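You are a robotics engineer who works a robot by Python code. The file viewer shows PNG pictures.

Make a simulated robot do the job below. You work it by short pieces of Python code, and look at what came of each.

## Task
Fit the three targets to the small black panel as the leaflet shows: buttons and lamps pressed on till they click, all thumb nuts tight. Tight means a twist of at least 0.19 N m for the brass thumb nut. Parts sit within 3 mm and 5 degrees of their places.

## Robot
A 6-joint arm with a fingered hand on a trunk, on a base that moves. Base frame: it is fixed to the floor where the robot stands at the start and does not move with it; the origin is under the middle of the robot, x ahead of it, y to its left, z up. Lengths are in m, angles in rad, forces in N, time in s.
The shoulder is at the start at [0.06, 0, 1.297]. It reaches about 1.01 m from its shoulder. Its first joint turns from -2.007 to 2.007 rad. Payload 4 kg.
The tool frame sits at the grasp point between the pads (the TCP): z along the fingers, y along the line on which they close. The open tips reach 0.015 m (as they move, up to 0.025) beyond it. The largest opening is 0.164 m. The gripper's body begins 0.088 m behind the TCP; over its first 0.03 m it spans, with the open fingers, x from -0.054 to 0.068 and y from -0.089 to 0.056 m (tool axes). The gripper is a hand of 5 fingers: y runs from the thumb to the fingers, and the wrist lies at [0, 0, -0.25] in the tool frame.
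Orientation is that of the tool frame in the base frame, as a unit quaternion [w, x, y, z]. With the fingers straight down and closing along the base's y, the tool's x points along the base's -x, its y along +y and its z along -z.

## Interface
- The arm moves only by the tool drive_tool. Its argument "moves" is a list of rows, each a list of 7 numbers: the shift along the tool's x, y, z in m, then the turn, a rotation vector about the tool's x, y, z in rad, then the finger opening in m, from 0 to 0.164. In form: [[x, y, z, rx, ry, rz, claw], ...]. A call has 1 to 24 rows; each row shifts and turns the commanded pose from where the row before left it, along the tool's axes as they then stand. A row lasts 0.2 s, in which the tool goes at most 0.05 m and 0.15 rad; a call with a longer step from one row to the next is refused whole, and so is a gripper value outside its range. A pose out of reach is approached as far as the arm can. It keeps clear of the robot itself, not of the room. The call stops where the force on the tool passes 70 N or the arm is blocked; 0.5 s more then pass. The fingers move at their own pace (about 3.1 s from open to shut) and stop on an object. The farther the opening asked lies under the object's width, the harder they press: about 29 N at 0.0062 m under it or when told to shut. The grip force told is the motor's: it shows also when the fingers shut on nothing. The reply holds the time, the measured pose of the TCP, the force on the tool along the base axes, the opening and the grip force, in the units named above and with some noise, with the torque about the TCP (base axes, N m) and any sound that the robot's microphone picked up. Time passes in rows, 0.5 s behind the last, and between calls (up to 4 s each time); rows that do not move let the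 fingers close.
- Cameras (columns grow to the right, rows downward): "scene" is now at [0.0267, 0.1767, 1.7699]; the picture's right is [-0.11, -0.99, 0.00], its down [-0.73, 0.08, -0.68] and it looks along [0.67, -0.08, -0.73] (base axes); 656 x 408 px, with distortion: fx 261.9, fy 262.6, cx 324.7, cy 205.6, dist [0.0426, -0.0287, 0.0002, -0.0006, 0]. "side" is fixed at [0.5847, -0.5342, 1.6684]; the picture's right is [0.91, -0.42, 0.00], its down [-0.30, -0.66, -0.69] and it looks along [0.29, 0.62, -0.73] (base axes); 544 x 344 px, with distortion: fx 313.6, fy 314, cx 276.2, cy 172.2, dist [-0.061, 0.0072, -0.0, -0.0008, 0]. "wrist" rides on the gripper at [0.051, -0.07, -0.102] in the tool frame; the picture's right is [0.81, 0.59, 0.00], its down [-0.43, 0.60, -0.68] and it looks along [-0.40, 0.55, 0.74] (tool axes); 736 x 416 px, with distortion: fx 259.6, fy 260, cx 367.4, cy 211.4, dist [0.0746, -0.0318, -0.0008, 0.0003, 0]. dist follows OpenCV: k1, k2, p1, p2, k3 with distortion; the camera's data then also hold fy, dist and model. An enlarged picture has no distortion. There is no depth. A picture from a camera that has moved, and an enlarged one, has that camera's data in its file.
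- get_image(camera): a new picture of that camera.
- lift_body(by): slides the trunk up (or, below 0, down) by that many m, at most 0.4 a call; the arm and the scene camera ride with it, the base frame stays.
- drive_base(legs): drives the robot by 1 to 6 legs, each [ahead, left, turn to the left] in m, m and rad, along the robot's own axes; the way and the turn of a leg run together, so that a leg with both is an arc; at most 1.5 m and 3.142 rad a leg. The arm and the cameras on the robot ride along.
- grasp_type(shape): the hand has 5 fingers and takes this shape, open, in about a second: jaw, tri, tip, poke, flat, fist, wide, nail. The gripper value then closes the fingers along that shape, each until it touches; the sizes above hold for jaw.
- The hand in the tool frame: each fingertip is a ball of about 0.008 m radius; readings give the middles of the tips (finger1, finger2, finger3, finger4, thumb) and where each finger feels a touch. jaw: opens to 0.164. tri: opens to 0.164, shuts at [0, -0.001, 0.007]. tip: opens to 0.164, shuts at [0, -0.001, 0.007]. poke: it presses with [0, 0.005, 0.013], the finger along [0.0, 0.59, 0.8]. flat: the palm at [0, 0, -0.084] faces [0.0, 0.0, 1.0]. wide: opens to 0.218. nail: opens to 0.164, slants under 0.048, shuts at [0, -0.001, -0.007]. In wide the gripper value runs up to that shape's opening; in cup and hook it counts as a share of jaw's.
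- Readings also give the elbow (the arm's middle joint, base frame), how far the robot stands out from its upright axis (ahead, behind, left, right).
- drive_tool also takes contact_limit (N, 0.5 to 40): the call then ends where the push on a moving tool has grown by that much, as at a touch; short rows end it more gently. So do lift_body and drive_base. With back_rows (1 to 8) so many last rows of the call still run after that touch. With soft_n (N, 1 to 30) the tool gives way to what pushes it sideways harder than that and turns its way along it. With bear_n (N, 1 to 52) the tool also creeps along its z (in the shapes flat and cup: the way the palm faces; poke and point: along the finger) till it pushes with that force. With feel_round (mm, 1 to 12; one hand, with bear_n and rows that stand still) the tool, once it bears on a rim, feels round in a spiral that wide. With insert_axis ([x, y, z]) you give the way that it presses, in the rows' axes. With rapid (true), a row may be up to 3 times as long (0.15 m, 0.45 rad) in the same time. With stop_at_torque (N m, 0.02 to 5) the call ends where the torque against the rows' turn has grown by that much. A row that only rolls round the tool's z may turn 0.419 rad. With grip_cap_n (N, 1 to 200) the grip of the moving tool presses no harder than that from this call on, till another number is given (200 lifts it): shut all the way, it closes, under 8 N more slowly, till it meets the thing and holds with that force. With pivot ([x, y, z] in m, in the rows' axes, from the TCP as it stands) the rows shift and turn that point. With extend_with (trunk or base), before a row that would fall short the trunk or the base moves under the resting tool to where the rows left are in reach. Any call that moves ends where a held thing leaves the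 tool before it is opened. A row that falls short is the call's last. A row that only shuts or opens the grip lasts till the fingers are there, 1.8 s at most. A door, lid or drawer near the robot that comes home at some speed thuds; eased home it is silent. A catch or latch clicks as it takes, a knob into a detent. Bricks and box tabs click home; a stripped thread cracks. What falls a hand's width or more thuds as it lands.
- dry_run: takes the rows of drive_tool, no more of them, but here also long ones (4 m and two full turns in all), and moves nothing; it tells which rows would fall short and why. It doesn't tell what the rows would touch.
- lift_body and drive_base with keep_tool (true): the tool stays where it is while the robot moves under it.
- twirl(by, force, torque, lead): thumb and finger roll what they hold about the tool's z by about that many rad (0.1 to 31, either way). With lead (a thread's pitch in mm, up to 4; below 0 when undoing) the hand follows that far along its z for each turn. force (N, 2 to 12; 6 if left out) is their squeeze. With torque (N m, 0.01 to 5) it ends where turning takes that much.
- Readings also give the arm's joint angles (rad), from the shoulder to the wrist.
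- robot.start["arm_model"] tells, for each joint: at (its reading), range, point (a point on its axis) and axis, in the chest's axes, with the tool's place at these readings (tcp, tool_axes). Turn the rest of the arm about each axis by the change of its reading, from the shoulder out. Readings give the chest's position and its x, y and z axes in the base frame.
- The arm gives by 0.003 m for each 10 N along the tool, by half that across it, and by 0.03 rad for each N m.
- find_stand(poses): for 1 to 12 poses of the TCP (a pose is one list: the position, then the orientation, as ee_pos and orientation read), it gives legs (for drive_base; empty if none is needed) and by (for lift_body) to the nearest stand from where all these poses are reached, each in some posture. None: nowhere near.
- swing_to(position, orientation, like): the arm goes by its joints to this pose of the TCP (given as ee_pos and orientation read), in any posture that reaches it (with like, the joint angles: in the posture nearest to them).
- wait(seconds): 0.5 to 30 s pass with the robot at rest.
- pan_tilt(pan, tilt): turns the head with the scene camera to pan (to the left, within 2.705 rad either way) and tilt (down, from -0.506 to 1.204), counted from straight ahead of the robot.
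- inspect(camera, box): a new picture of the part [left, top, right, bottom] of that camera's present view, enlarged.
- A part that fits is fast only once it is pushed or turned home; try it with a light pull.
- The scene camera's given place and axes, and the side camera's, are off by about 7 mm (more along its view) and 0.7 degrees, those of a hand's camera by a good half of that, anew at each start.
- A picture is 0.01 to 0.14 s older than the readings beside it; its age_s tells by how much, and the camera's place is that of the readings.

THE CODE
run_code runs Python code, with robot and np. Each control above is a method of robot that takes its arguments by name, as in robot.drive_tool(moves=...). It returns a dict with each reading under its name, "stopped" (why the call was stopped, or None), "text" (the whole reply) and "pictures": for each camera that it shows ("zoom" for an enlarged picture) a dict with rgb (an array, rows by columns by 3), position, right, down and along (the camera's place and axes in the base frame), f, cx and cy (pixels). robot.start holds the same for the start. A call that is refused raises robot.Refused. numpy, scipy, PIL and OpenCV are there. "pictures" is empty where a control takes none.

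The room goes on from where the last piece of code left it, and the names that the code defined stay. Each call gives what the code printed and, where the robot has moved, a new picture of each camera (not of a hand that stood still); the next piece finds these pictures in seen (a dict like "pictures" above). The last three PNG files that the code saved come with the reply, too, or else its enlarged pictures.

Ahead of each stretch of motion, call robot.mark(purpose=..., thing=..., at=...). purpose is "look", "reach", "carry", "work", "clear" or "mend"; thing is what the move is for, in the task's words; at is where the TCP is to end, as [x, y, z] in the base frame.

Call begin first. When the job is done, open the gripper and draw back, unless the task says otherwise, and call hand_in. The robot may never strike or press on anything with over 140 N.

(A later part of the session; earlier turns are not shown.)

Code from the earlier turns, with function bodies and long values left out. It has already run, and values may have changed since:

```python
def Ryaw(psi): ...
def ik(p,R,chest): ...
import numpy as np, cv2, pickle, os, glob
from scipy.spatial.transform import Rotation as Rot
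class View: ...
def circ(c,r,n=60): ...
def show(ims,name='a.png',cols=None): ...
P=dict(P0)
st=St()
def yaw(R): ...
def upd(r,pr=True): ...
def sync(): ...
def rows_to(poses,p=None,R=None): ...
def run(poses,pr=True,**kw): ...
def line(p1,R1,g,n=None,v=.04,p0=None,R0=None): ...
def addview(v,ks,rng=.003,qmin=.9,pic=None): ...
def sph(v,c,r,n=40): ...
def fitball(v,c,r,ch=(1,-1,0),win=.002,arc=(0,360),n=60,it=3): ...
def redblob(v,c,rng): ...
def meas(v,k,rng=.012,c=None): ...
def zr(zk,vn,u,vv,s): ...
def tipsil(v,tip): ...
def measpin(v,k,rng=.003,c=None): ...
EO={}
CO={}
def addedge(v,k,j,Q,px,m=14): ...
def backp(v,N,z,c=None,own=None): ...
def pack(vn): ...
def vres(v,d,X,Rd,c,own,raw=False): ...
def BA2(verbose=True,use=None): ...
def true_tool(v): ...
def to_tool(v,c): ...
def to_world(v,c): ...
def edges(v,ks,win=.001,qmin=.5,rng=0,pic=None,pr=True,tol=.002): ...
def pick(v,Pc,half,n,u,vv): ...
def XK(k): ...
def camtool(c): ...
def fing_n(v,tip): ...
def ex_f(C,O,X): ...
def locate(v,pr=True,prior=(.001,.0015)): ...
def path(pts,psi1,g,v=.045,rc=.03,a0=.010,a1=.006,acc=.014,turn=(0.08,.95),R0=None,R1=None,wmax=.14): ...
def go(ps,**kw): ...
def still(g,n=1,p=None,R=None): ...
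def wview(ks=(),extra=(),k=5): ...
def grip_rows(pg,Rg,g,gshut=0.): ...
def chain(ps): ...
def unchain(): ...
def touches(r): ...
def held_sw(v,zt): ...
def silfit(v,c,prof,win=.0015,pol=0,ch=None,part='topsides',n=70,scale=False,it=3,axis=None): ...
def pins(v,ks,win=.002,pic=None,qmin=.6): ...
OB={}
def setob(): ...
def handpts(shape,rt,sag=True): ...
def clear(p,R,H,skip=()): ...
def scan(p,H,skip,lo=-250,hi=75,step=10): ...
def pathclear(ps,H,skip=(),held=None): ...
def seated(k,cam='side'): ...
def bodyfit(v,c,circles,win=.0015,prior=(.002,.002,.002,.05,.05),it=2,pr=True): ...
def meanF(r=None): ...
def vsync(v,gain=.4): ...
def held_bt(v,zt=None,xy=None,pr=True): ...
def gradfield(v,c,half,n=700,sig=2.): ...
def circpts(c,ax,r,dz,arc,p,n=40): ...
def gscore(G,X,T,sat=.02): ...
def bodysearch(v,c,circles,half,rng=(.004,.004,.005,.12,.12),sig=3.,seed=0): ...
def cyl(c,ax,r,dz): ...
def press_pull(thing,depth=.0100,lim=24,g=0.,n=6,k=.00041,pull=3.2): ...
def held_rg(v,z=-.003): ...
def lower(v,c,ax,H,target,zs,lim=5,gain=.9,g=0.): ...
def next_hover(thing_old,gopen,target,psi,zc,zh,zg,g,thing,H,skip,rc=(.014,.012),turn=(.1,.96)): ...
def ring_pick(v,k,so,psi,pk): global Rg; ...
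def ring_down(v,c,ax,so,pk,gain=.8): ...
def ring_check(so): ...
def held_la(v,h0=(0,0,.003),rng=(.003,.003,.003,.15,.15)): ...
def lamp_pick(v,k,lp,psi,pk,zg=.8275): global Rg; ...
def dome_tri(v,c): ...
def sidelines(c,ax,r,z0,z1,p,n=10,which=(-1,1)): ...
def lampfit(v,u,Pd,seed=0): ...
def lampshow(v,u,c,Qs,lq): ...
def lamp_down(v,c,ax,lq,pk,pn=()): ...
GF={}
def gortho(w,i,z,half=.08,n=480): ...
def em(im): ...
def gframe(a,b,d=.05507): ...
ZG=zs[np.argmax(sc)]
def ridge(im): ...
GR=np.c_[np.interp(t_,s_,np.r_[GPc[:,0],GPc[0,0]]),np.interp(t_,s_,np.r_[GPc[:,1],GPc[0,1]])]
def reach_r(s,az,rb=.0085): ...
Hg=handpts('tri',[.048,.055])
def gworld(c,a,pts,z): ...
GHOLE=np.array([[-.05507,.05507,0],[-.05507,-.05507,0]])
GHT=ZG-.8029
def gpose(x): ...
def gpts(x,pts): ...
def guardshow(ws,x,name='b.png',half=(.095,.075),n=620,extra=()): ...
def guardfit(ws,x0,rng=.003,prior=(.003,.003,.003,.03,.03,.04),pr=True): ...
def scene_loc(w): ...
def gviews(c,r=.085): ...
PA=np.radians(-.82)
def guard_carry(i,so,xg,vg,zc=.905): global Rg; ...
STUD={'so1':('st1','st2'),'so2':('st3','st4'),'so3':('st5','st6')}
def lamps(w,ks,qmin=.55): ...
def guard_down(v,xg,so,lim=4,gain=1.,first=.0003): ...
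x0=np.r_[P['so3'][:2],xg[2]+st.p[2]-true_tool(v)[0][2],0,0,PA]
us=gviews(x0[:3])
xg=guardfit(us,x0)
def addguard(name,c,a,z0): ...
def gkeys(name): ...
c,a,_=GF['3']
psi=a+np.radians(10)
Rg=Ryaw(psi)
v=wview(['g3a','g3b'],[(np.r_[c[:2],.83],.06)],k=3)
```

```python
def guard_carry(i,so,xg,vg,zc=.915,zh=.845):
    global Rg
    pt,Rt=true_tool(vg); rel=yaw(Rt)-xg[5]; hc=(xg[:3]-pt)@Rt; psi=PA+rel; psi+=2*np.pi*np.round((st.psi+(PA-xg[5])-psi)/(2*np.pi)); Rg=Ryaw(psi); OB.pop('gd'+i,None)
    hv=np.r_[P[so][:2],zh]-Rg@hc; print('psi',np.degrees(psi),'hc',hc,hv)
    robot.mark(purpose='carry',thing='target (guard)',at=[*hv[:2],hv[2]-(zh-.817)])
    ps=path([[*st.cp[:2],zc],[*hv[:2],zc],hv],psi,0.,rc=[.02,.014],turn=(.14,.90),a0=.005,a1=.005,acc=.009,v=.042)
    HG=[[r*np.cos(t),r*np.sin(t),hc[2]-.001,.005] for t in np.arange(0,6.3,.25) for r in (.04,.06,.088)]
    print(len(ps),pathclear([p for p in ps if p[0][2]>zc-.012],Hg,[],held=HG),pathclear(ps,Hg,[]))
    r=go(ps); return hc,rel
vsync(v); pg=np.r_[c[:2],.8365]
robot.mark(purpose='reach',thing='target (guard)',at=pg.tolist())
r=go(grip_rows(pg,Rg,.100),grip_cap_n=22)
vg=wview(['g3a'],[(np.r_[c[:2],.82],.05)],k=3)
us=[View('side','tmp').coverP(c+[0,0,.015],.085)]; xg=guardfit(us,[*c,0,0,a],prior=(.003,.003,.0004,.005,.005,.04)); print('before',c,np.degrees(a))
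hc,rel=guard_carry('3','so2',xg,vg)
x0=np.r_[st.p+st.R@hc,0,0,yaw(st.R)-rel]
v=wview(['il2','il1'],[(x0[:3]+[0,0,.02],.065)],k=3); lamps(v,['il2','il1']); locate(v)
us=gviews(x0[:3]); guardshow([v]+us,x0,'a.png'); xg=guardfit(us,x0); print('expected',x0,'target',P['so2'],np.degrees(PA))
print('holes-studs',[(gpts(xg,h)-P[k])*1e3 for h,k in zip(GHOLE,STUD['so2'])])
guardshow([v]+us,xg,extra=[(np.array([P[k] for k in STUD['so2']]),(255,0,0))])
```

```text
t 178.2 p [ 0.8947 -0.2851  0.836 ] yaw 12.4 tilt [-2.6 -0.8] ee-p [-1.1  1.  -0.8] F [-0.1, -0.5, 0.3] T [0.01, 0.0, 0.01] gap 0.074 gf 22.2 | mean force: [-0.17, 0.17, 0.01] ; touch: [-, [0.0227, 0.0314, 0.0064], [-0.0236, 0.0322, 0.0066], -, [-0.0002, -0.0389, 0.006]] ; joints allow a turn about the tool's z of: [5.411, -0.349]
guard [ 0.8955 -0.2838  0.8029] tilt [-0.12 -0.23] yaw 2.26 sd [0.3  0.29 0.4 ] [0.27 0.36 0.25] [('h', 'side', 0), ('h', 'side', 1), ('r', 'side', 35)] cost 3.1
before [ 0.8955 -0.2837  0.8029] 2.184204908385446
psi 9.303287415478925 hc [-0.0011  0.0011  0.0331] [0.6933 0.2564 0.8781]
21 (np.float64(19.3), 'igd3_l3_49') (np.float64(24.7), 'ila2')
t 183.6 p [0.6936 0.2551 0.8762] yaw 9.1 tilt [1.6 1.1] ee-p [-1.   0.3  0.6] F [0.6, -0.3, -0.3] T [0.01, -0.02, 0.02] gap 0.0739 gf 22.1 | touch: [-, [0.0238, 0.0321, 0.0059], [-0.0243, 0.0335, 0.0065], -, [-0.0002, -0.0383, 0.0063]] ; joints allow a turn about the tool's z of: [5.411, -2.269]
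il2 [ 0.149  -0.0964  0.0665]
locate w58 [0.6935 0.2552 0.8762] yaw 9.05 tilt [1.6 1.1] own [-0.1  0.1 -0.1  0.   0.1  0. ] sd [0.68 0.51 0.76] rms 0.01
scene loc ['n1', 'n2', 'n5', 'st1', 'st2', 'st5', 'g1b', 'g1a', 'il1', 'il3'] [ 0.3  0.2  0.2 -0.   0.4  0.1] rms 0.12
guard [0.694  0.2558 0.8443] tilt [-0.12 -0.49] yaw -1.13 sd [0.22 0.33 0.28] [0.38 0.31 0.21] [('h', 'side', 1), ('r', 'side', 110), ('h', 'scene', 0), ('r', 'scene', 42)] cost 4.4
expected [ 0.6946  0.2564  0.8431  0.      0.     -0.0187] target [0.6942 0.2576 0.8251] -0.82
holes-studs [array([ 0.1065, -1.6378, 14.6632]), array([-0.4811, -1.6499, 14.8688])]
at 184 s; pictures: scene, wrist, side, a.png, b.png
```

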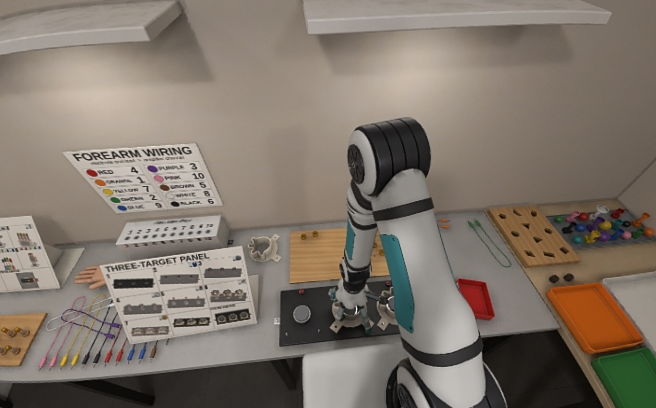

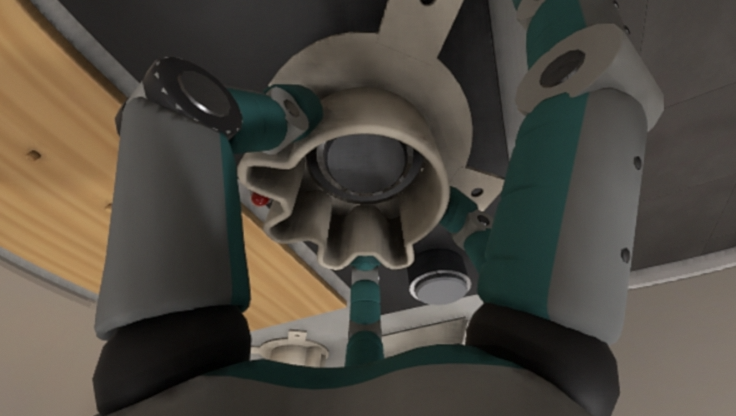

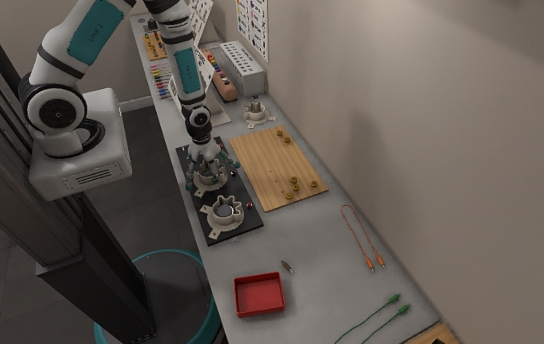

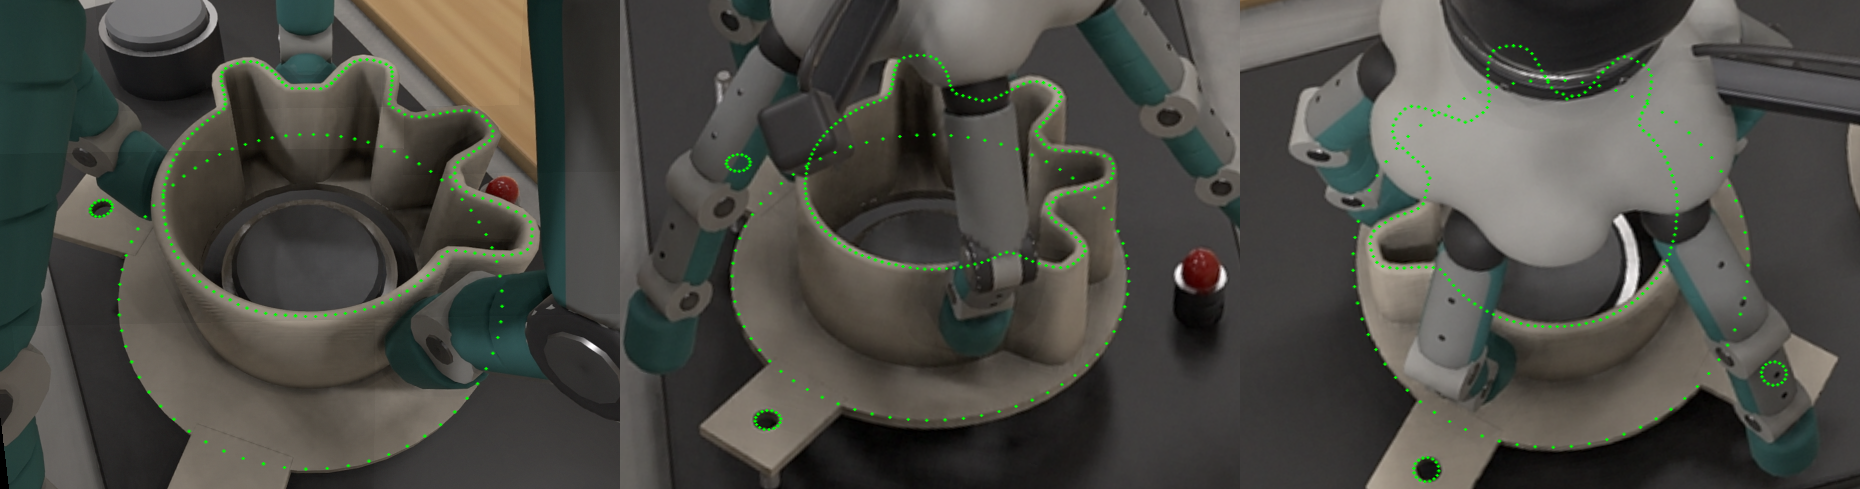

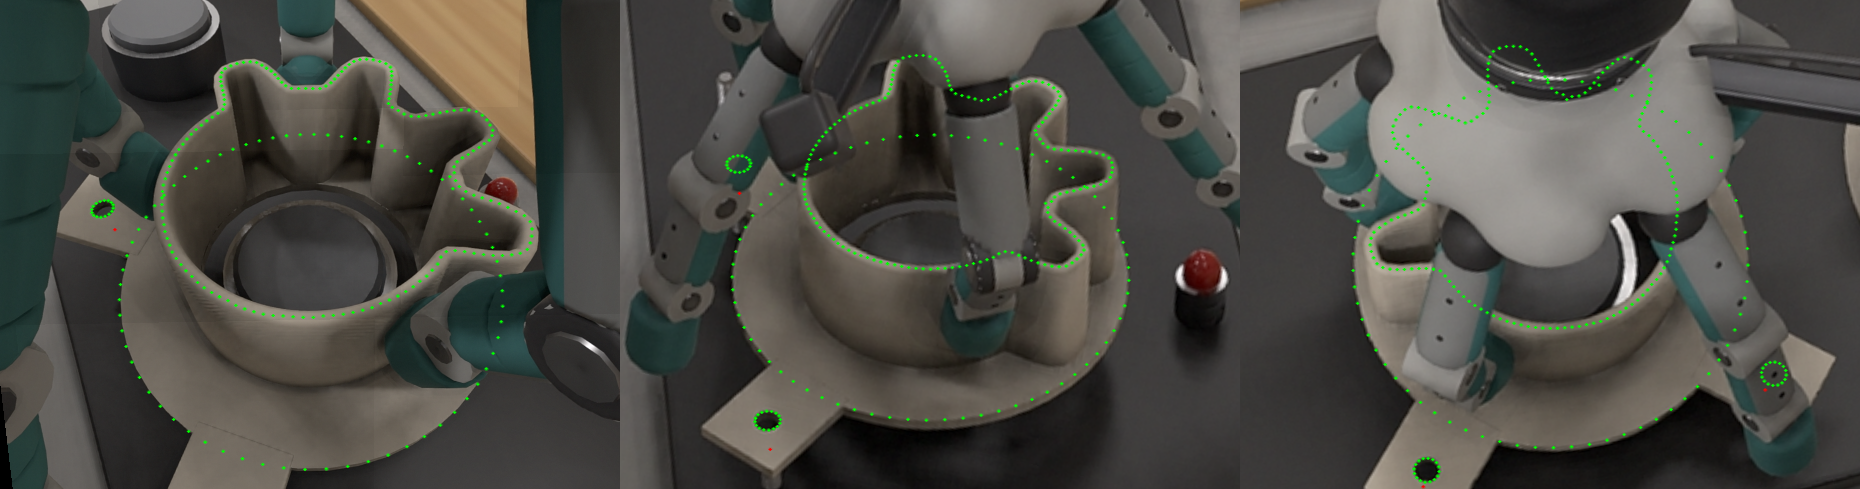

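```python
import inspect as _i
robot.mark(purpose='carry',thing='target (guard)',at=[*P['so2'][:2],.849]); r=guard_down(v,xg,'so2',gain=.9,first=-.003)
print(r['text'][:900])
us=gviews(P['so2']); x2=guardfit(us,np.r_[P['so2'][:2],.817,0,0,PA]); print(x2)
```

```text
holes-studs [[0.1, -1.6, 14.7], [-0.5, -1.6, 14.9]]
shift [0.1761 1.7482 0.    ] turn 0.31392475354821237 drop 0.027518645593486712
t 186.4 p [0.6947 0.2565 0.8495] yaw 9.6 tilt [ 1.5 -0.3] ee-p [-1.9  1.5 -0.1] F [0.6, 0.1, 0.8] T [0.01, 0.0, 0.02] gap 0.074 gf 21.8 | touch: [-, [0.0235, 0.0316, 0.0059], [-0.0244, 0.0331, 0.0062], -, [-0.0003, -0.0399, 0.0068]] ; joints allow a turn about the tool's z of: [5.061, -2.094] ; stopped in row 11: the force on the tool changed by as much as was asked; the commanded pose now lies on the row's line, as far along as the tool got
clock: 186.4
ee_pos: [0.6928, 0.258, 0.8494]
orientation: [0.0, -0.084, 0.996, 0.0]
force: [0.6, 0.1, 0.8]
torque: [0.01, 0.0, 0.02]
finger_gap: 0.074
grasp_force: 21.8
shape: tri
fingertips: [[0.0894, -0.0289, 0.0053], [0.0264, 0.0365, 0.0064], [-0.0266, 0.0371, 0.0059], [-0.0953, -0.0312, 0.0029], [-0.0004, -0.0438, 0.0061]]
touch: [-, [0.0235, 0.0316, 0.0059], [-0.0244, 0.0331, 0.0062], -, [-0.0003, -0.0399, 0.0068]]
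joint angles: [-0.218, 0.834, 0.0, 2.332, 0.014, -0.026, -1.538]
elbow: [0.6662, 0.2496, 1.5041]
joints allow a turn about the tool's z of: [5.061, -2.094]
trunk travel left (down, up): [-0.825, 0.165]
robot x, y, heading: [0.3217, 0.1919, -0.003]
stands out: [0.482, 0.325, 0.308, 0.321]
chest position: [0.3245, 0.1917, 1.2967]
chest axes: [[1.0, -0.0044, -0.0013], [0.0044, 1.0, -0.0012], [0.0013, 0.0012, 1.0]]
head pan, tilt: [-0.112, 0.824]
stopped in row 11: the force 
scene loc ['n1', 'n2', 'n4', 'st1', 'st2', 'st3', 'st5', 'g1b', 'g1a', 'il1'] [ 0.2  0.5  0.3 -0.1  0.3 -0. ] rms 0.17
guard [0.6948 0.2592 0.8165] tilt [0.32 0.38] yaw -0.43 sd [0.43 0.58 0.47] [0.47 0.47 0.38] [('r', 'side', 106), ('r', 'scene', 45)] cost 4.3
[ 0.6948  0.2592  0.8165  0.0056  0.0067 -0.0075]
at 186 s; pictures: scene, wrist, side, 900_zoom.png, 901_zoom.png, 902_zoom.png
```

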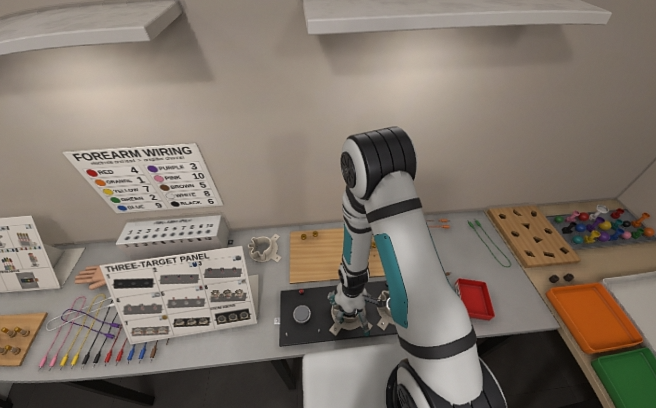

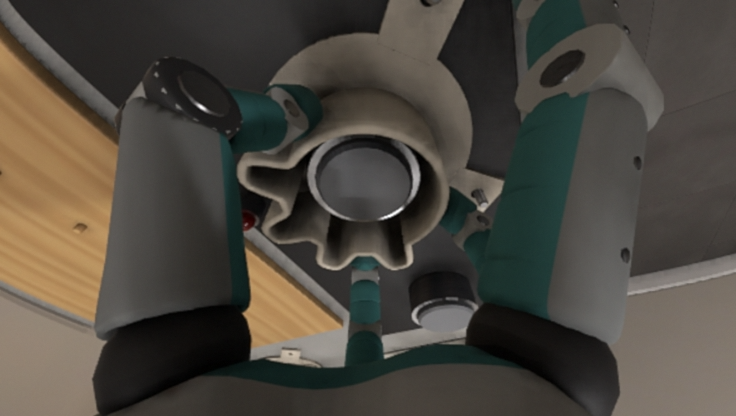

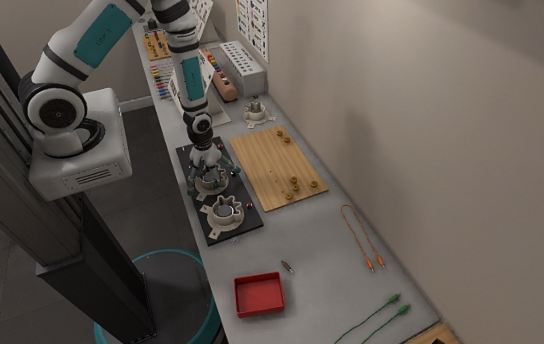

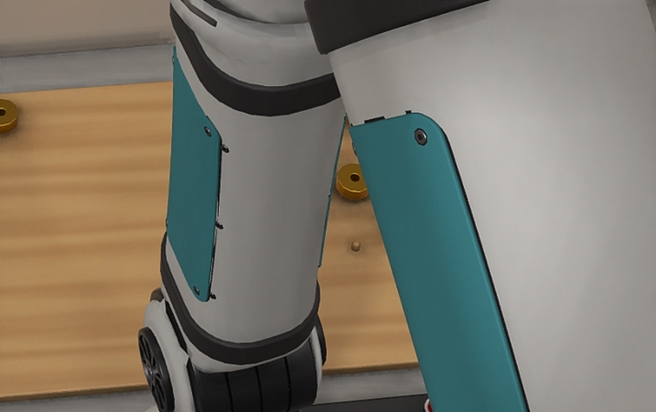

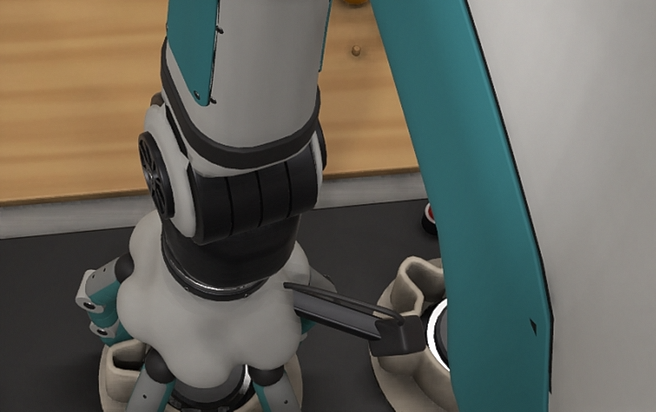

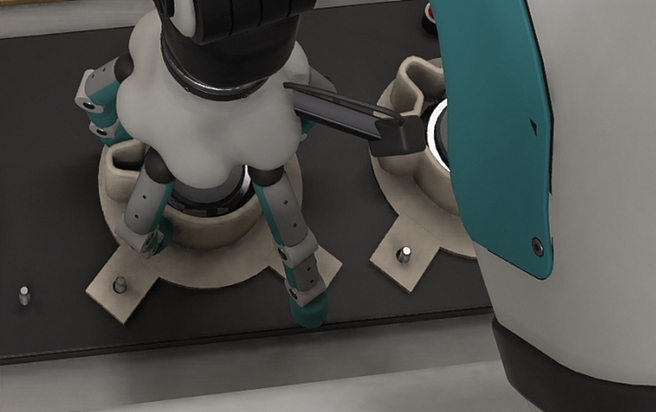

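```python
addguard('igd2',P['so2'],PA,.8169)
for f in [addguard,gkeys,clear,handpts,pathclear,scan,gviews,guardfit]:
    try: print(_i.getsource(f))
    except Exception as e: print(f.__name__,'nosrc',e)
print(GF); print({k:np.round(v,3).tolist() for k,v in OB.items()})
```

```text
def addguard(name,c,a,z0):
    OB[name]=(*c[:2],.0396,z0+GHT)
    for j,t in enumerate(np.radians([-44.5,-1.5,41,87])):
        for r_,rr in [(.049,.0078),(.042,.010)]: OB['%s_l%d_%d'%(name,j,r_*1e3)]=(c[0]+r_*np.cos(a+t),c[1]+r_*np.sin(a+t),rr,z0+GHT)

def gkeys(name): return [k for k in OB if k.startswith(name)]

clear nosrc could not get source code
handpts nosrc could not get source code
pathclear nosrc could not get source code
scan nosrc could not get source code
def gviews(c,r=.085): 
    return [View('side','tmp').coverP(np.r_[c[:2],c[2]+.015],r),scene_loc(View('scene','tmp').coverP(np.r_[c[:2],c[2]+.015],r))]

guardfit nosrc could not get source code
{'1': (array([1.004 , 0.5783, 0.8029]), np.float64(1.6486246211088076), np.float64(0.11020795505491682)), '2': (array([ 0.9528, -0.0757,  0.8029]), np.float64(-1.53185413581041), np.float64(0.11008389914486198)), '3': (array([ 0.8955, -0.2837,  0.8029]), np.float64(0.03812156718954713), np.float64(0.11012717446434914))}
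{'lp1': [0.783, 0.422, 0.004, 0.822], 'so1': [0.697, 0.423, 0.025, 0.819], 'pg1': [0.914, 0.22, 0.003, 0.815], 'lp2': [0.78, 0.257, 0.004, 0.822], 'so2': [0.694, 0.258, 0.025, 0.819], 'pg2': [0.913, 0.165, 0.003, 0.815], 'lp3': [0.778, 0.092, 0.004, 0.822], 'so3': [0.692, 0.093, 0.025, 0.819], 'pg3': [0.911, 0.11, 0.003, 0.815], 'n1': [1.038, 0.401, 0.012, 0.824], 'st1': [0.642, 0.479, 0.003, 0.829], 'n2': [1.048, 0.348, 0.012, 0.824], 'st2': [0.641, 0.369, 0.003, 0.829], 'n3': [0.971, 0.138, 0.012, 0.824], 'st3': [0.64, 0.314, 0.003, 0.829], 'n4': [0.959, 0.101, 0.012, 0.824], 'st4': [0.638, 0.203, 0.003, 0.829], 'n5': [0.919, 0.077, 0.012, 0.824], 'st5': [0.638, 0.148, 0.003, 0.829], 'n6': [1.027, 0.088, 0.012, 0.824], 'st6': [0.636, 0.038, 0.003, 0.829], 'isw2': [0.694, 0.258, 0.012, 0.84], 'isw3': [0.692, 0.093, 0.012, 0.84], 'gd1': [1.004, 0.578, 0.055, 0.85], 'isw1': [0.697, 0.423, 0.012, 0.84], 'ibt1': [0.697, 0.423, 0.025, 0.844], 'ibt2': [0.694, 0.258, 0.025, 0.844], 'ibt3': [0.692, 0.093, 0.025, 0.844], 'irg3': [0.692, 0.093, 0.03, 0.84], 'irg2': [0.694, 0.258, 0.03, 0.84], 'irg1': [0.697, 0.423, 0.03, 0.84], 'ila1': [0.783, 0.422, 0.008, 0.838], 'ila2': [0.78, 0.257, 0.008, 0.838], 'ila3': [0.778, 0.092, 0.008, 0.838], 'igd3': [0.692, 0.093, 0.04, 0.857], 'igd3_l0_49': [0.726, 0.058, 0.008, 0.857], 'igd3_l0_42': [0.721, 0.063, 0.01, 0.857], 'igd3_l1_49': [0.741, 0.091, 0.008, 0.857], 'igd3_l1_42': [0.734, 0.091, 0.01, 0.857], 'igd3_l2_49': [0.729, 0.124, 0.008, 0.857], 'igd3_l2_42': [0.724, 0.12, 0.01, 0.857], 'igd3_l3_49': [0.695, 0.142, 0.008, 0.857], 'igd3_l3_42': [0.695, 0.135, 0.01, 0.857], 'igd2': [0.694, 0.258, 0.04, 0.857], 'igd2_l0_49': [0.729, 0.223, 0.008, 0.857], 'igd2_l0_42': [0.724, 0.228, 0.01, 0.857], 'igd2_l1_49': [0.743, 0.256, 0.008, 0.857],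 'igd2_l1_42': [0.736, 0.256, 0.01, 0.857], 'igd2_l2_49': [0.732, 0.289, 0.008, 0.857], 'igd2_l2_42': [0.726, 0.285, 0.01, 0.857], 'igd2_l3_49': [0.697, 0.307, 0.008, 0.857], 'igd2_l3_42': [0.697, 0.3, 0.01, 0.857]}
at 186 s; pictures: none, as the robot has not moved
```

```python
c1,a1,_=GF['1']
H0=handpts('tri',.058,False) if True else None
print(np.round(np.array(H0),3).shape, np.round(np.array(Hg),3).shape)
for nm,rel in [('C1',10),('C2',-150),('C3',154-360)]:
    psi=a1+np.radians(rel); psp=PA+np.radians(rel)
    print(nm,'pick',round(np.degrees(psi)),[clear(np.r_[c1[:2],z],Ryaw(psi),H0,['gd1']) for z in (.834,.87,.915)],'place',round(np.degrees(psp)),clear(np.r_[P['so1'][:2],.848],Ryaw(psp),Hg,['so1','ibt1','irg1','isw1']))
print(np.round(np.array(H0),3).tolist())
import dis
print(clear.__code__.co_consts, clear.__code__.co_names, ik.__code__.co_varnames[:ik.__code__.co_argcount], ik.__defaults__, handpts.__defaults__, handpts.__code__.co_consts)
```

```text
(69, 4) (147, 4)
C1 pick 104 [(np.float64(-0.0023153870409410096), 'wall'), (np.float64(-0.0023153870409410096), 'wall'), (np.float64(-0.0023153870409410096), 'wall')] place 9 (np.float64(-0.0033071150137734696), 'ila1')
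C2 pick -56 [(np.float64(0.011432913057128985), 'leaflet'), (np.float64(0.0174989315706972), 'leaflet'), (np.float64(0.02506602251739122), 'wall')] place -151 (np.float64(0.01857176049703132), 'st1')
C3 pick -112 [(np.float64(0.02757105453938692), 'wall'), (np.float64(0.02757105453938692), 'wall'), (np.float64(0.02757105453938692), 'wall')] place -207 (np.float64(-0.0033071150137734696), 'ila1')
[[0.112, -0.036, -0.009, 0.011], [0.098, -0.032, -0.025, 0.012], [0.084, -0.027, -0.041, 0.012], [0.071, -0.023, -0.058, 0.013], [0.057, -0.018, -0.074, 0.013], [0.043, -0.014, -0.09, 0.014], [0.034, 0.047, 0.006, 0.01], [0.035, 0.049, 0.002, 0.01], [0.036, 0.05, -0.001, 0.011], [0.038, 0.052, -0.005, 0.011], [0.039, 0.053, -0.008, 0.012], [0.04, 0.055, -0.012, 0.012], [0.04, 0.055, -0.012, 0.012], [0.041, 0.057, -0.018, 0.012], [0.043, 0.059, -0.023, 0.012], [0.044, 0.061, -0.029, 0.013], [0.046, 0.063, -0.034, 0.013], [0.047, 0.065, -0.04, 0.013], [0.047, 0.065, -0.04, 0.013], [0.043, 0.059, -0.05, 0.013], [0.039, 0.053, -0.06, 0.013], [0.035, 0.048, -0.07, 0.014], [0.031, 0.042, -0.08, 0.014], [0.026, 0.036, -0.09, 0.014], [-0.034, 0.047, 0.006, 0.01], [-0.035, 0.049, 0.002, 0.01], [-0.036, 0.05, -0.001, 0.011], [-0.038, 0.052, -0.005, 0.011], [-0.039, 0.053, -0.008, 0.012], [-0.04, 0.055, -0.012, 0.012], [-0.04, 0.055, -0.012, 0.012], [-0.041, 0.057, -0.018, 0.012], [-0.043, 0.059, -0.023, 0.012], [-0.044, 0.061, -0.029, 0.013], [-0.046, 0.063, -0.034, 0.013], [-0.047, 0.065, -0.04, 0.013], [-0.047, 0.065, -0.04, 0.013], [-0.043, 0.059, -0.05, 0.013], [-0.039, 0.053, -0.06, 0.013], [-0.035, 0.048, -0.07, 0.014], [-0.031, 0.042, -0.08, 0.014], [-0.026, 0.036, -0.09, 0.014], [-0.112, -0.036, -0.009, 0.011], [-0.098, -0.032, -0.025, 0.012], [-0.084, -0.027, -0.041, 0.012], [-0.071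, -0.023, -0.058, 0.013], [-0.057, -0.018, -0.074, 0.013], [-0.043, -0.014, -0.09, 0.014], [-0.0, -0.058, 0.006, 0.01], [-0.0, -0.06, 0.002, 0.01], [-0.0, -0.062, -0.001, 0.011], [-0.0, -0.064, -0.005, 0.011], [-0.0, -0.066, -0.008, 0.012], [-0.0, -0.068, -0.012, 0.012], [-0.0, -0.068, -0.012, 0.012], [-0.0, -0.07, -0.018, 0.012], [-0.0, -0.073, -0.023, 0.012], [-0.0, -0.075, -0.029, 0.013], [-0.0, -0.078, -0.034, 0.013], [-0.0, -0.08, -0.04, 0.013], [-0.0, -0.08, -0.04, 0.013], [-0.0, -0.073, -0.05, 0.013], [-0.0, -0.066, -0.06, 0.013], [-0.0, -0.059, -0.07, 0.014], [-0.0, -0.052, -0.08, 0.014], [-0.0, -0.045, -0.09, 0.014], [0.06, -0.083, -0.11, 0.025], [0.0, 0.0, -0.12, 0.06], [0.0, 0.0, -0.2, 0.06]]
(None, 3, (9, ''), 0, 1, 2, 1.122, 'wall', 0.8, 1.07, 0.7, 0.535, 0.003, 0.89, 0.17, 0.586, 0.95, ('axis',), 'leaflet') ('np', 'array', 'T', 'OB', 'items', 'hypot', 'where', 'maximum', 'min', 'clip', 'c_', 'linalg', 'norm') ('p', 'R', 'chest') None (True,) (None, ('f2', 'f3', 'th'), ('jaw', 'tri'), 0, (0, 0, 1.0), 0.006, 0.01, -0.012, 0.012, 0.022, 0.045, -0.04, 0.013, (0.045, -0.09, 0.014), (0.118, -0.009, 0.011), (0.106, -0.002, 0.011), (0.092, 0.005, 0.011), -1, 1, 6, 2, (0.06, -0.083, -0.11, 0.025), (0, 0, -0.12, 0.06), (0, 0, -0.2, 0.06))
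at 186 s; pictures: none, as the robot has not moved
```

```python
OB.pop('gd1'); addguard('gd1',c1,a1,.8029)
for g in (.100,.106,.112):
    H1=handpts('tri',g/2+.008,False)
    print(g,[(d,round(clear(np.r_[c1[:2],.834],Ryaw(a1+np.radians(d)),H1,[])[0]*1e3,1),clear(np.r_[c1[:2],.834],Ryaw(a1+np.radians(d)),H1,[])[1]) for d in (-154,-152,-150,-149,-148,-146)])
def rows_of(poses):
    rows=[];p,R=st.cp.copy(),st.cR.copy()
    for q,Q,g in poses:
        rows.append([*((np.array(q)-p)@R),*Rot.from_matrix(R.T@Q).as_rotvec(),g]); p,R=np.array(q),Q
    return rows
psi=a1+np.radians(-149)
pp=[(np.r_[st.cp[:2],.915],st.cR,.1),(np.r_[c1[:2],.909],Ryaw(psi),.1),(np.r_[c1[:2],.87],Ryaw(psi),.1),(np.r_[c1[:2],.833],Ryaw(psi),.1),(np.r_[c1[:2],.915],Ryaw(psi),.1),(np.r_[P['so1'][:2],.915],Ryaw(PA+np.radians(-149)),.1),(np.r_[P['so1'][:2],.848],Ryaw(PA+np.radians(-149)),.1)]
d=robot.dry_run(moves=rows_of(pp)); print(d['text'])
```

```text
0.1 [(-154, np.float64(-0.0), 'gd1_l0_49'), (-152, np.float64(1.6), 'gd1_l0_49'), (-150, np.float64(3.2), 'gd1_l0_49'), (-149, np.float64(4.0), 'gd1_l0_49'), (-148, np.float64(3.2), 'gd1_l1_49'), (-146, np.float64(1.6), 'gd1_l1_49')]
0.106 [(-154, np.float64(2.0), 'gd1_l0_49'), (-152, np.float64(3.5), 'gd1_l0_49'), (-150, np.float64(5.1), 'gd1_l0_49'), (-149, np.float64(5.9), 'gd1_l0_49'), (-148, np.float64(5.1), 'gd1_l1_49'), (-146, np.float64(3.5), 'gd1_l1_49')]
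0.112 [(-154, np.float64(4.2), 'gd1_l0_49'), (-152, np.float64(5.6), 'gd1_l0_49'), (-150, np.float64(7.1), 'gd1_l0_49'), (-149, np.float64(7.9), 'gd1_l0_49'), (-148, np.float64(7.1), 'gd1_l1_49'), (-146, np.float64(5.6), 'gd1_l1_49')]
every row is in reach
fingertips at the last pose, as now bent (base frame): [[0.758, 0.494, 0.847], [0.737, 0.406, 0.846], [0.691, 0.378, 0.846], [0.598, 0.403, 0.849], [0.674, 0.462, 0.846]]
at 186 s; pictures: scene, wrist, side
```

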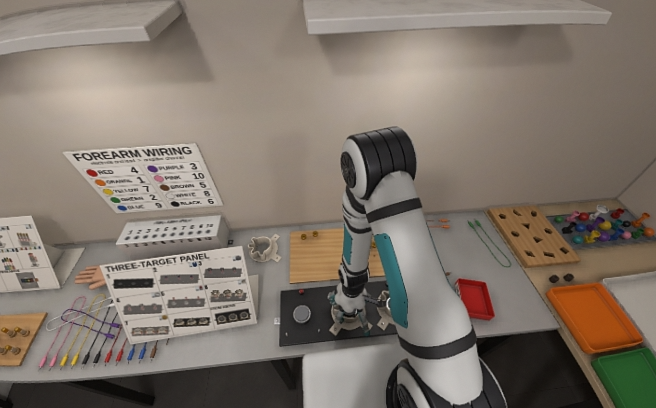

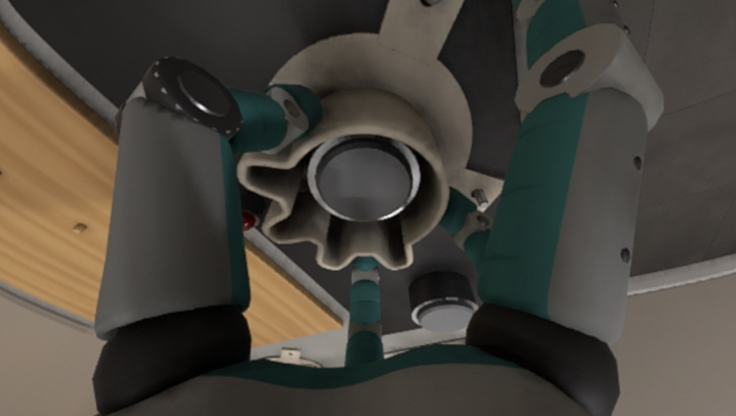

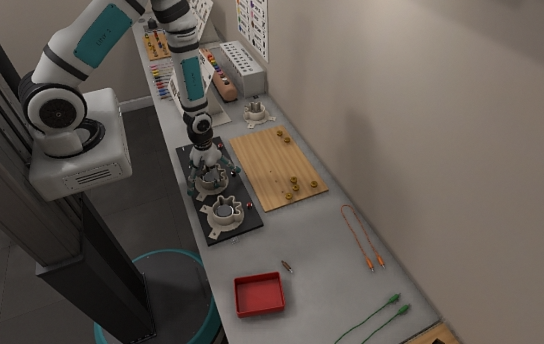

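```python
psi=a1+np.radians(-149); G1=.106; H1=handpts('tri',G1/2+.008,False)
hv=np.r_[c1[:2],.870]
ps=path([[*st.cp[:2],.905],[.975,.44,.905],[*hv[:2],.897],hv],psi,lambda u:.100 if u<.08 else G1,rc=[.016,.12,.012],turn=(.1,.9))
print(len(ps),pathclear(ps,H1,[]),pathclear(ps[6:],H1,gkeys('igd2')))
print([ (round(clear(p,R,H1,[])[0]*1e3),clear(p,R,H1,[])[1]) for p,R,g in ps])
```

```text
16 (np.float64(6.1), 'igd2_l3_49') (np.float64(8.0), 'leaflet')
[(6, 'igd2_l3_49'), (12, 'igd2_l3_49'), (33, 'igd2_l0_42'), (32, 'igd2_l0_49'), (37, 'igd2_l1_49'), (46, 'igd2_l3_49'), (62, 'ila1'), (71, 'ila1'), (65, 'ila1'), (76, 'gd1'), (48, 'gd1'), (24, 'leaflet'), (13, 'leaflet'), (22, 'leaflet'), (19, 'leaflet'), (16, 'gd1_l0_49')]
at 186 s; pictures: none, as the robot has not moved
```

```python
ps=path([[*st.cp[:2],.905],[1.003,.43,.905],[*hv[:2],.897],hv],psi,lambda u:.100 if u<.08 else G1,rc=[.016,.12,.012],turn=(.1,.7))
pc=pathclear(ps[6:],H1,gkeys('igd2')+gkeys('gd1')); print(len(ps),pathclear(ps,H1,[]),pc)
print([ (round(clear(p,R,H1,[])[0]*1e3),clear(p,R,H1,[])[1]) for p,R,g in ps])
assert pc[0]>15
robot.mark(purpose='clear',thing='target (guard)',at=(st.cp+[0,0,.03]).tolist())
run(still(.100))
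robot.mark(purpose='reach',thing='target (guard)',at=[*hv[:2],.834])
ps=path([[*st.cp[:2],.905],[1.003,.43,.905],[*hv[:2],.897],hv],psi,lambda u:.100 if u<.08 else G1,rc=[.016,.12,.012],turn=(.1,.7))
r=go(ps)
```

```text
16 (np.float64(6.1), 'igd2_l3_49') (np.float64(17.7), 'leaflet')
[(6, 'igd2_l3_49'), (12, 'igd2_l3_49'), (33, 'igd2_l0_42'), (32, 'igd2_l0_49'), (37, 'igd2_l1_49'), (48, 'igd2_l3_49'), (73, 'ibt1'), (66, 'ila1'), (72, 'n1'), (60, 'wall'), (35, 'wall'), (23, 'wall'), (22, 'wall'), (22, 'wall'), (19, 'leaflet'), (16, 'gd1_l0_49')]
t 187.9 p [0.6945 0.2565 0.8494] yaw 9.5 tilt [ 0.9 -0.5] ee-p [-1.9  1.4 -0.1] F [0.7, 0.4, 0.2] T [-0.03, -0.01, -0.02] gap 0.1 gf 0.1 | mean force: [-0.03, 0.11, 0.43] ; joints allow a turn about the tool's z of: [5.061, -2.094]
t 192.2 p [1.0058 0.5793 0.8758] yaw -54.5 tilt [ 4.6 -2.1] ee-p [-0.6 -0.  -0.4] F [0.8, -0.3, 0.8] T [-0.02, 0.0, 0.0] gap 0.1059 gf 0.1 | joints allow a turn about the tool's z of: [2.967, -2.967]
at 192 s; pictures: scene, wrist, side
```

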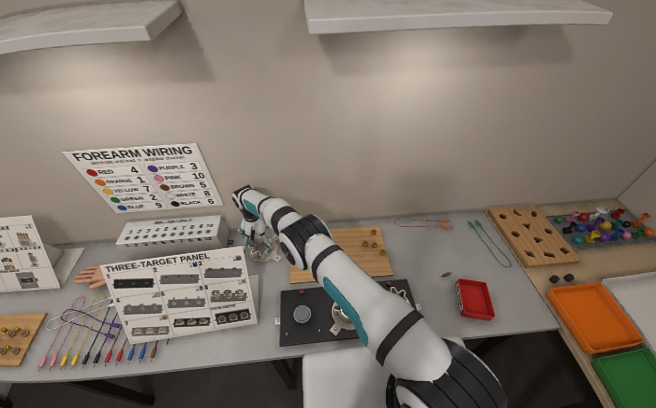

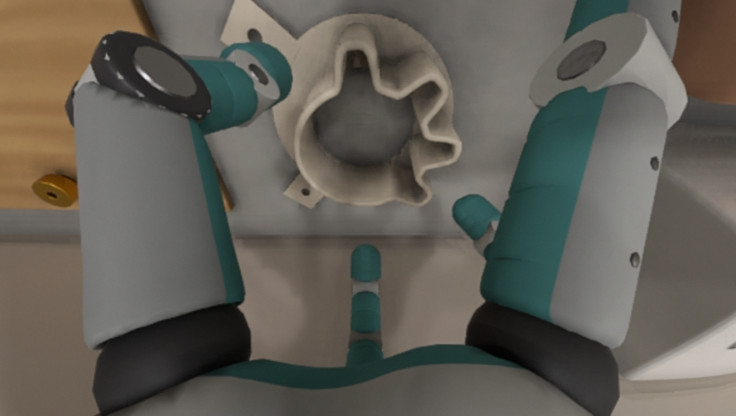

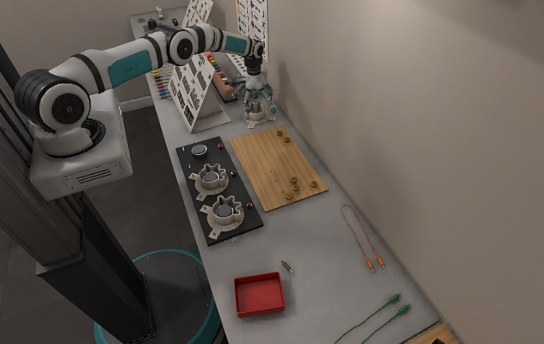

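```python
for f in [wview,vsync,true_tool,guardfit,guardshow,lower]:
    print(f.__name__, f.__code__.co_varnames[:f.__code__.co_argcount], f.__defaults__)
v=View('wrist','w59').coverP(np.r_[c1[:2],.825],.095)
print(st.cp,st.p,true_tool(v)[0])
xg=guardfit([v],np.r_[c1,0,0,a1]); print(xg)
guardshow([v],xg)
```

```text
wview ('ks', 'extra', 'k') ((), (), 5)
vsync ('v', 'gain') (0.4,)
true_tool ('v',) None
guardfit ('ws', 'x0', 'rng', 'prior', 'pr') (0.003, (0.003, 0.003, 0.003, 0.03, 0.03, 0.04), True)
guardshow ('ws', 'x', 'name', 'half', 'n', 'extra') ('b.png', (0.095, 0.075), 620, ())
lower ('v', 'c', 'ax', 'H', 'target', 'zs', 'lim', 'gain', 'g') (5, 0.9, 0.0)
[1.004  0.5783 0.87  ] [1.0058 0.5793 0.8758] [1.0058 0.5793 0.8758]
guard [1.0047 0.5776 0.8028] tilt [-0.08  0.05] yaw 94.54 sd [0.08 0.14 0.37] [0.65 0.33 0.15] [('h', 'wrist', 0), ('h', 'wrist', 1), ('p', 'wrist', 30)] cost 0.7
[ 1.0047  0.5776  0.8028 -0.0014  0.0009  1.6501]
at 192 s; pictures: b.png
```

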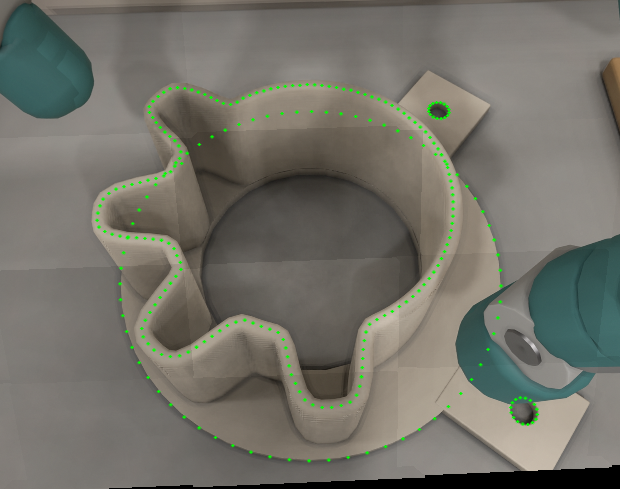

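```python
print(st.r['text'])
im=robot.get_image(camera='wrist'); print(im['text'][:600])
import dis
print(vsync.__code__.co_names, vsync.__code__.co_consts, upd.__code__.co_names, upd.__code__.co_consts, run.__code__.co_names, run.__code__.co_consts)
```

```text
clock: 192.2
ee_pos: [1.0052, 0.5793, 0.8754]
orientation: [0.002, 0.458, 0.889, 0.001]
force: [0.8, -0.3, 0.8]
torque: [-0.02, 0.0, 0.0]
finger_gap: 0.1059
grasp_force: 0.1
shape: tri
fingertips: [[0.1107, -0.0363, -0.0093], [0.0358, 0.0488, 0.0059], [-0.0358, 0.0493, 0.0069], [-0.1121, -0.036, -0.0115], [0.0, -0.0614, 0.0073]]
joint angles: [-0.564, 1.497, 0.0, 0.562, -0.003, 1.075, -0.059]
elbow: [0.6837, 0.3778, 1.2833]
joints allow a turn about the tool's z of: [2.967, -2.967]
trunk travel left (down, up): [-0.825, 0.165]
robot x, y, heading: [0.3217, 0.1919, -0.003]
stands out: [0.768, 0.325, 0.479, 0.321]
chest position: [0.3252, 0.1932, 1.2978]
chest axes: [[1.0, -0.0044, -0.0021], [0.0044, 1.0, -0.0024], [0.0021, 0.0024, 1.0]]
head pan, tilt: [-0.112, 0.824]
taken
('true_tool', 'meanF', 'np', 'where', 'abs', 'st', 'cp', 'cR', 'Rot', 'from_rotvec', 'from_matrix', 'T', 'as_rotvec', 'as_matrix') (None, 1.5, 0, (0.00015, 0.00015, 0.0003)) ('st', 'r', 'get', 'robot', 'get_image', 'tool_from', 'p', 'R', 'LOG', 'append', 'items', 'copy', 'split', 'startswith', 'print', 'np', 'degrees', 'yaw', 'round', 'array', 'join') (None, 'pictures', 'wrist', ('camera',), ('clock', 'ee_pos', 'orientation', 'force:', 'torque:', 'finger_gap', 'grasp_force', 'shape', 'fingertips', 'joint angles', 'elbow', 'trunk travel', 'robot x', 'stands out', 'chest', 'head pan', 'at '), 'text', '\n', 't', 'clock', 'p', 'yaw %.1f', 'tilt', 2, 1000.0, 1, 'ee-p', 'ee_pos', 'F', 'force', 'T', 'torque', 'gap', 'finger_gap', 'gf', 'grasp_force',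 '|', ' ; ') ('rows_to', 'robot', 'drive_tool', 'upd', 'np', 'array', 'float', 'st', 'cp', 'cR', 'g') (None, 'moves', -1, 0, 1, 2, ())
at 192 s; pictures: none, as the robot has not moved
```

```python
vsync(v); print(st.cp, yaw(st.cR)*57.3)
OB.pop('gd1'); addguard('gd1',xg[:2],xg[5],.8029)
psi=xg[5]+np.radians(-149); Rg=Ryaw(psi); pg=np.r_[xg[:2],.834]
ps=grip_rows(pg,Rg,G1); print([np.round(p[0],4).tolist() for p in ps],pathclear(ps,H1,[]))
robot.mark(purpose='reach',thing='target (guard)',at=pg.tolist())
r=go(ps,grip_cap_n=22); print(r['text'][:700])
```

```text
[1.0058 0.5793 0.8758] -54.51350103436588
[[1.0055, 0.5788, 0.8638], [1.0051, 0.5783, 0.8509], [1.0048, 0.5777, 0.838], [1.0047, 0.5776, 0.834], [1.0047, 0.5776, 0.834], [1.0047, 0.5776, 0.834]] (np.float64(5.9), 'gd1_l1_49')
t 195.2 p [1.0028 0.576  0.832 ] yaw -54.5 tilt [ 4.4 -0.6] ee-p [ 0.5  1.3 -0.1] F [0.6, -0.3, -0.7] T [0.0, 0.01, 0.0] gap 0.0747 gf 21.9 | mean force: [0.15, 0.15, 0.04] ; touch: [-, [0.0248, 0.0337, 0.006], [-0.0226, 0.033, 0.0067], -, [-0.0001, -0.0396, 0.0059]] ; joints allow a turn about the tool's z of: [2.967, -2.793]
clock: 195.2
ee_pos: [1.0033, 0.5773, 0.8319]
orientation: [0.002, 0.458, 0.889, 0.0]
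force: [0.6, -0.3, -0.7]
mean force: [0.15, 0.15, 0.04]
torque: [0.0, 0.01, 0.0]
finger_gap: 0.0747
grasp_force: 21.9
shape: tri
fingertips: [[0.1063, -0.034, -0.0052], [0.0271, 0.0365, 0.0059], [-0.026, 0.0372, 0.0076], [-0.1093, -0.0356, -0.0069], [-0.0001, -0.0438, 0.0064]]
touch: [-, [0.0248, 0.0337, 0.006], [-0.0226, 0.033, 0.0067], -, [-0.0001, -0.0396, 0.0059]]
joint angles: [-0.562, 1.639, 0.0, 0.405, -0.003, 1.093, -0.061]
elbow: [0.6818, 0.3741, 1.2336]
joints allow a turn about the tool's z of: [2.967, -2.793]
trunk travel left (down, up): [-0.825, 0.165]
robot x, y, heading: [0.3217, 0.1919, -0.
at 195 s; pictures: scene, wrist, side
```

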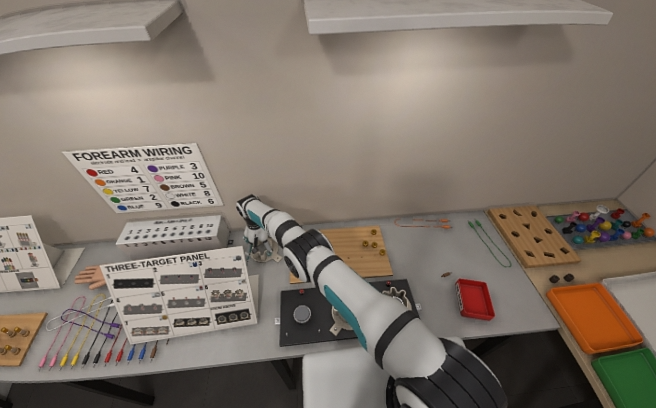

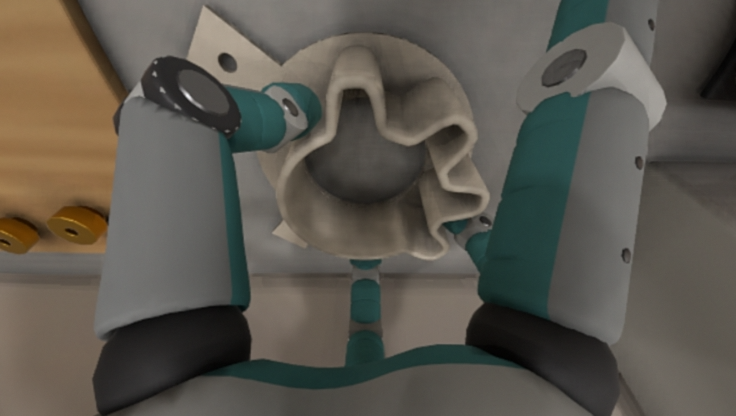

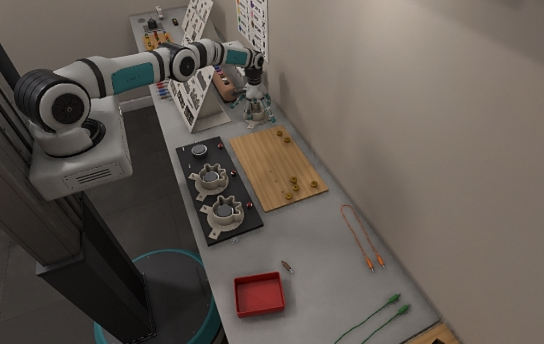

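```python
vg=View('wrist','w60').coverP(np.r_[c1[:2],.825],.095)
xg=guardfit([vg],xg)
pt,Rt=true_tool(vg); rel=yaw(Rt)-xg[5]; hc=(xg[:3]-pt)@Rt; psi=PA+rel; psi+=2*np.pi*np.round((st.psi+(PA-xg[5])-psi)/(2*np.pi)); Rg=Ryaw(psi)
for k in gkeys('gd1'): OB.pop(k)
zc=.905; zh=.845
hv=np.r_[P['so1'][:2],zh]-Rg@hc; print('psi',np.degrees(psi),'hc',hc,hv)
ps=path([[*st.cp[:2],zc],[1.003,.425,zc],[*hv[:2],zc],hv],psi,0.,rc=[.02,.10,.014],turn=(.30,.92),a0=.005,a1=.005,acc=.009,v=.042)
HG=[[r*np.cos(t),r*np.sin(t),hc[2]-.001,.005] for t in np.arange(0,6.3,.25) for r in (.04,.06,.088)]
print(len(ps),pathclear([p for p in ps if p[0][2]>zc-.012],Hg,[],held=HG),pathclear(ps,Hg,[]))
print([ (round(clear(p,R,Hg,[])[0]*1e3),clear(p,R,Hg,[])[1]) for p,R,g in ps])
guardshow([vg],xg)
```

```text
guard [1.0031 0.5756 0.8026] tilt [0.46 0.03] yaw 95.15 sd [0.1  0.15 0.99] [0.77 1.34 0.28] [('h', 'wrist', 0), ('p', 'wrist', 28)] cost 2.8
psi -150.4543667941327 hc [-0.0004 -0.0001  0.0293] [0.6971 0.423  0.8743]
20 (np.float64(17.1), 'leaflet') (np.float64(12.9), 'leaflet')
[(13, 'leaflet'), (16, 'leaflet'), (20, 'leaflet'), (27, 'leaflet'), (28, 'leaflet'), (28, 'wall'), (34, 'wall'), (43, 'leaflet'), (40, 'leaflet'), (36, 'leaflet'), (34, 'leaflet'), (33, 'leaflet'), (33, 'leaflet'), (35, 'leaflet'), (40, 'leaflet'), (46, 'ibt1'), (46, 'ibt1'), (38, 'ibt1'), (27, 'ibt1'), (23, 'ibt1')]
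at 195 s; pictures: b.png
```

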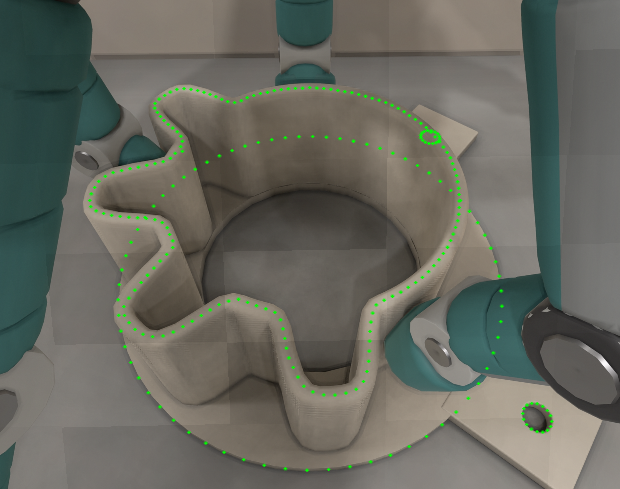

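```python
robot.mark(purpose='carry',thing='target (guard)',at=[*hv[:2],hv[2]-(zh-.817)])
r=go(ps)
v=wview(['st1','st2'],extra=[np.r_[P['so1'][:2],.86]]) if False else View('wrist','w61').coverP(np.r_[P['so1'][:2],.85],.105)
us=gviews(np.r_[P['so1'][:2],.845])
pt,Rt=true_tool(v); x0=np.r_[pt+Rt@hc,0,0,yaw(Rt)-rel]; print(x0)
xw=guardfit([v],x0); xs=guardfit(us,x0)
guardshow([v]+us,xw)
```

```text
t 200.4 p [0.6954 0.4231 0.8731] yaw -150.2 tilt [-7.7  0.6] ee-p [ 0.4  0.2 -1.5] F [0.3, 0.4, -0.8] T [-0.01, 0.0, -0.02] gap 0.0746 gf 22.1 | touch: [-, [0.0241, 0.0338, 0.0058], [-0.0226, 0.0329, 0.006], -, [0.0001, -0.0393, 0.0059]] ; joints allow a turn about the tool's z of: [1.396, -4.712]
scene loc ['st3', 'st4'] [ 0.1  0.1 -0.2  0.2 -0.  -0.1] rms 0.10
[ 0.6948  0.423   0.8438  0.      0.     -0.0107]
guard [0.6949 0.4229 0.844 ] tilt [-0.95 -0.07] yaw -0.42 sd [0.15 0.09 1.08] [1.45 0.87 0.25] [('h', 'wrist', 0), ('p', 'wrist', 28)] cost 1.2
guard [0.6958 0.423  0.8441] tilt [ 0.19 -0.27] yaw -1.25 sd [0.15 0.2  0.22] [0.2  0.21 0.15] [('h', 'side', 0), ('h', 'side', 1), ('r', 'side', 96), ('h', 'scene', 0), ('h', 'scene', 1), ('r', 'scene', 42)] cost 5.9
at 200 s; pictures: scene, wrist, side, b.png
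```

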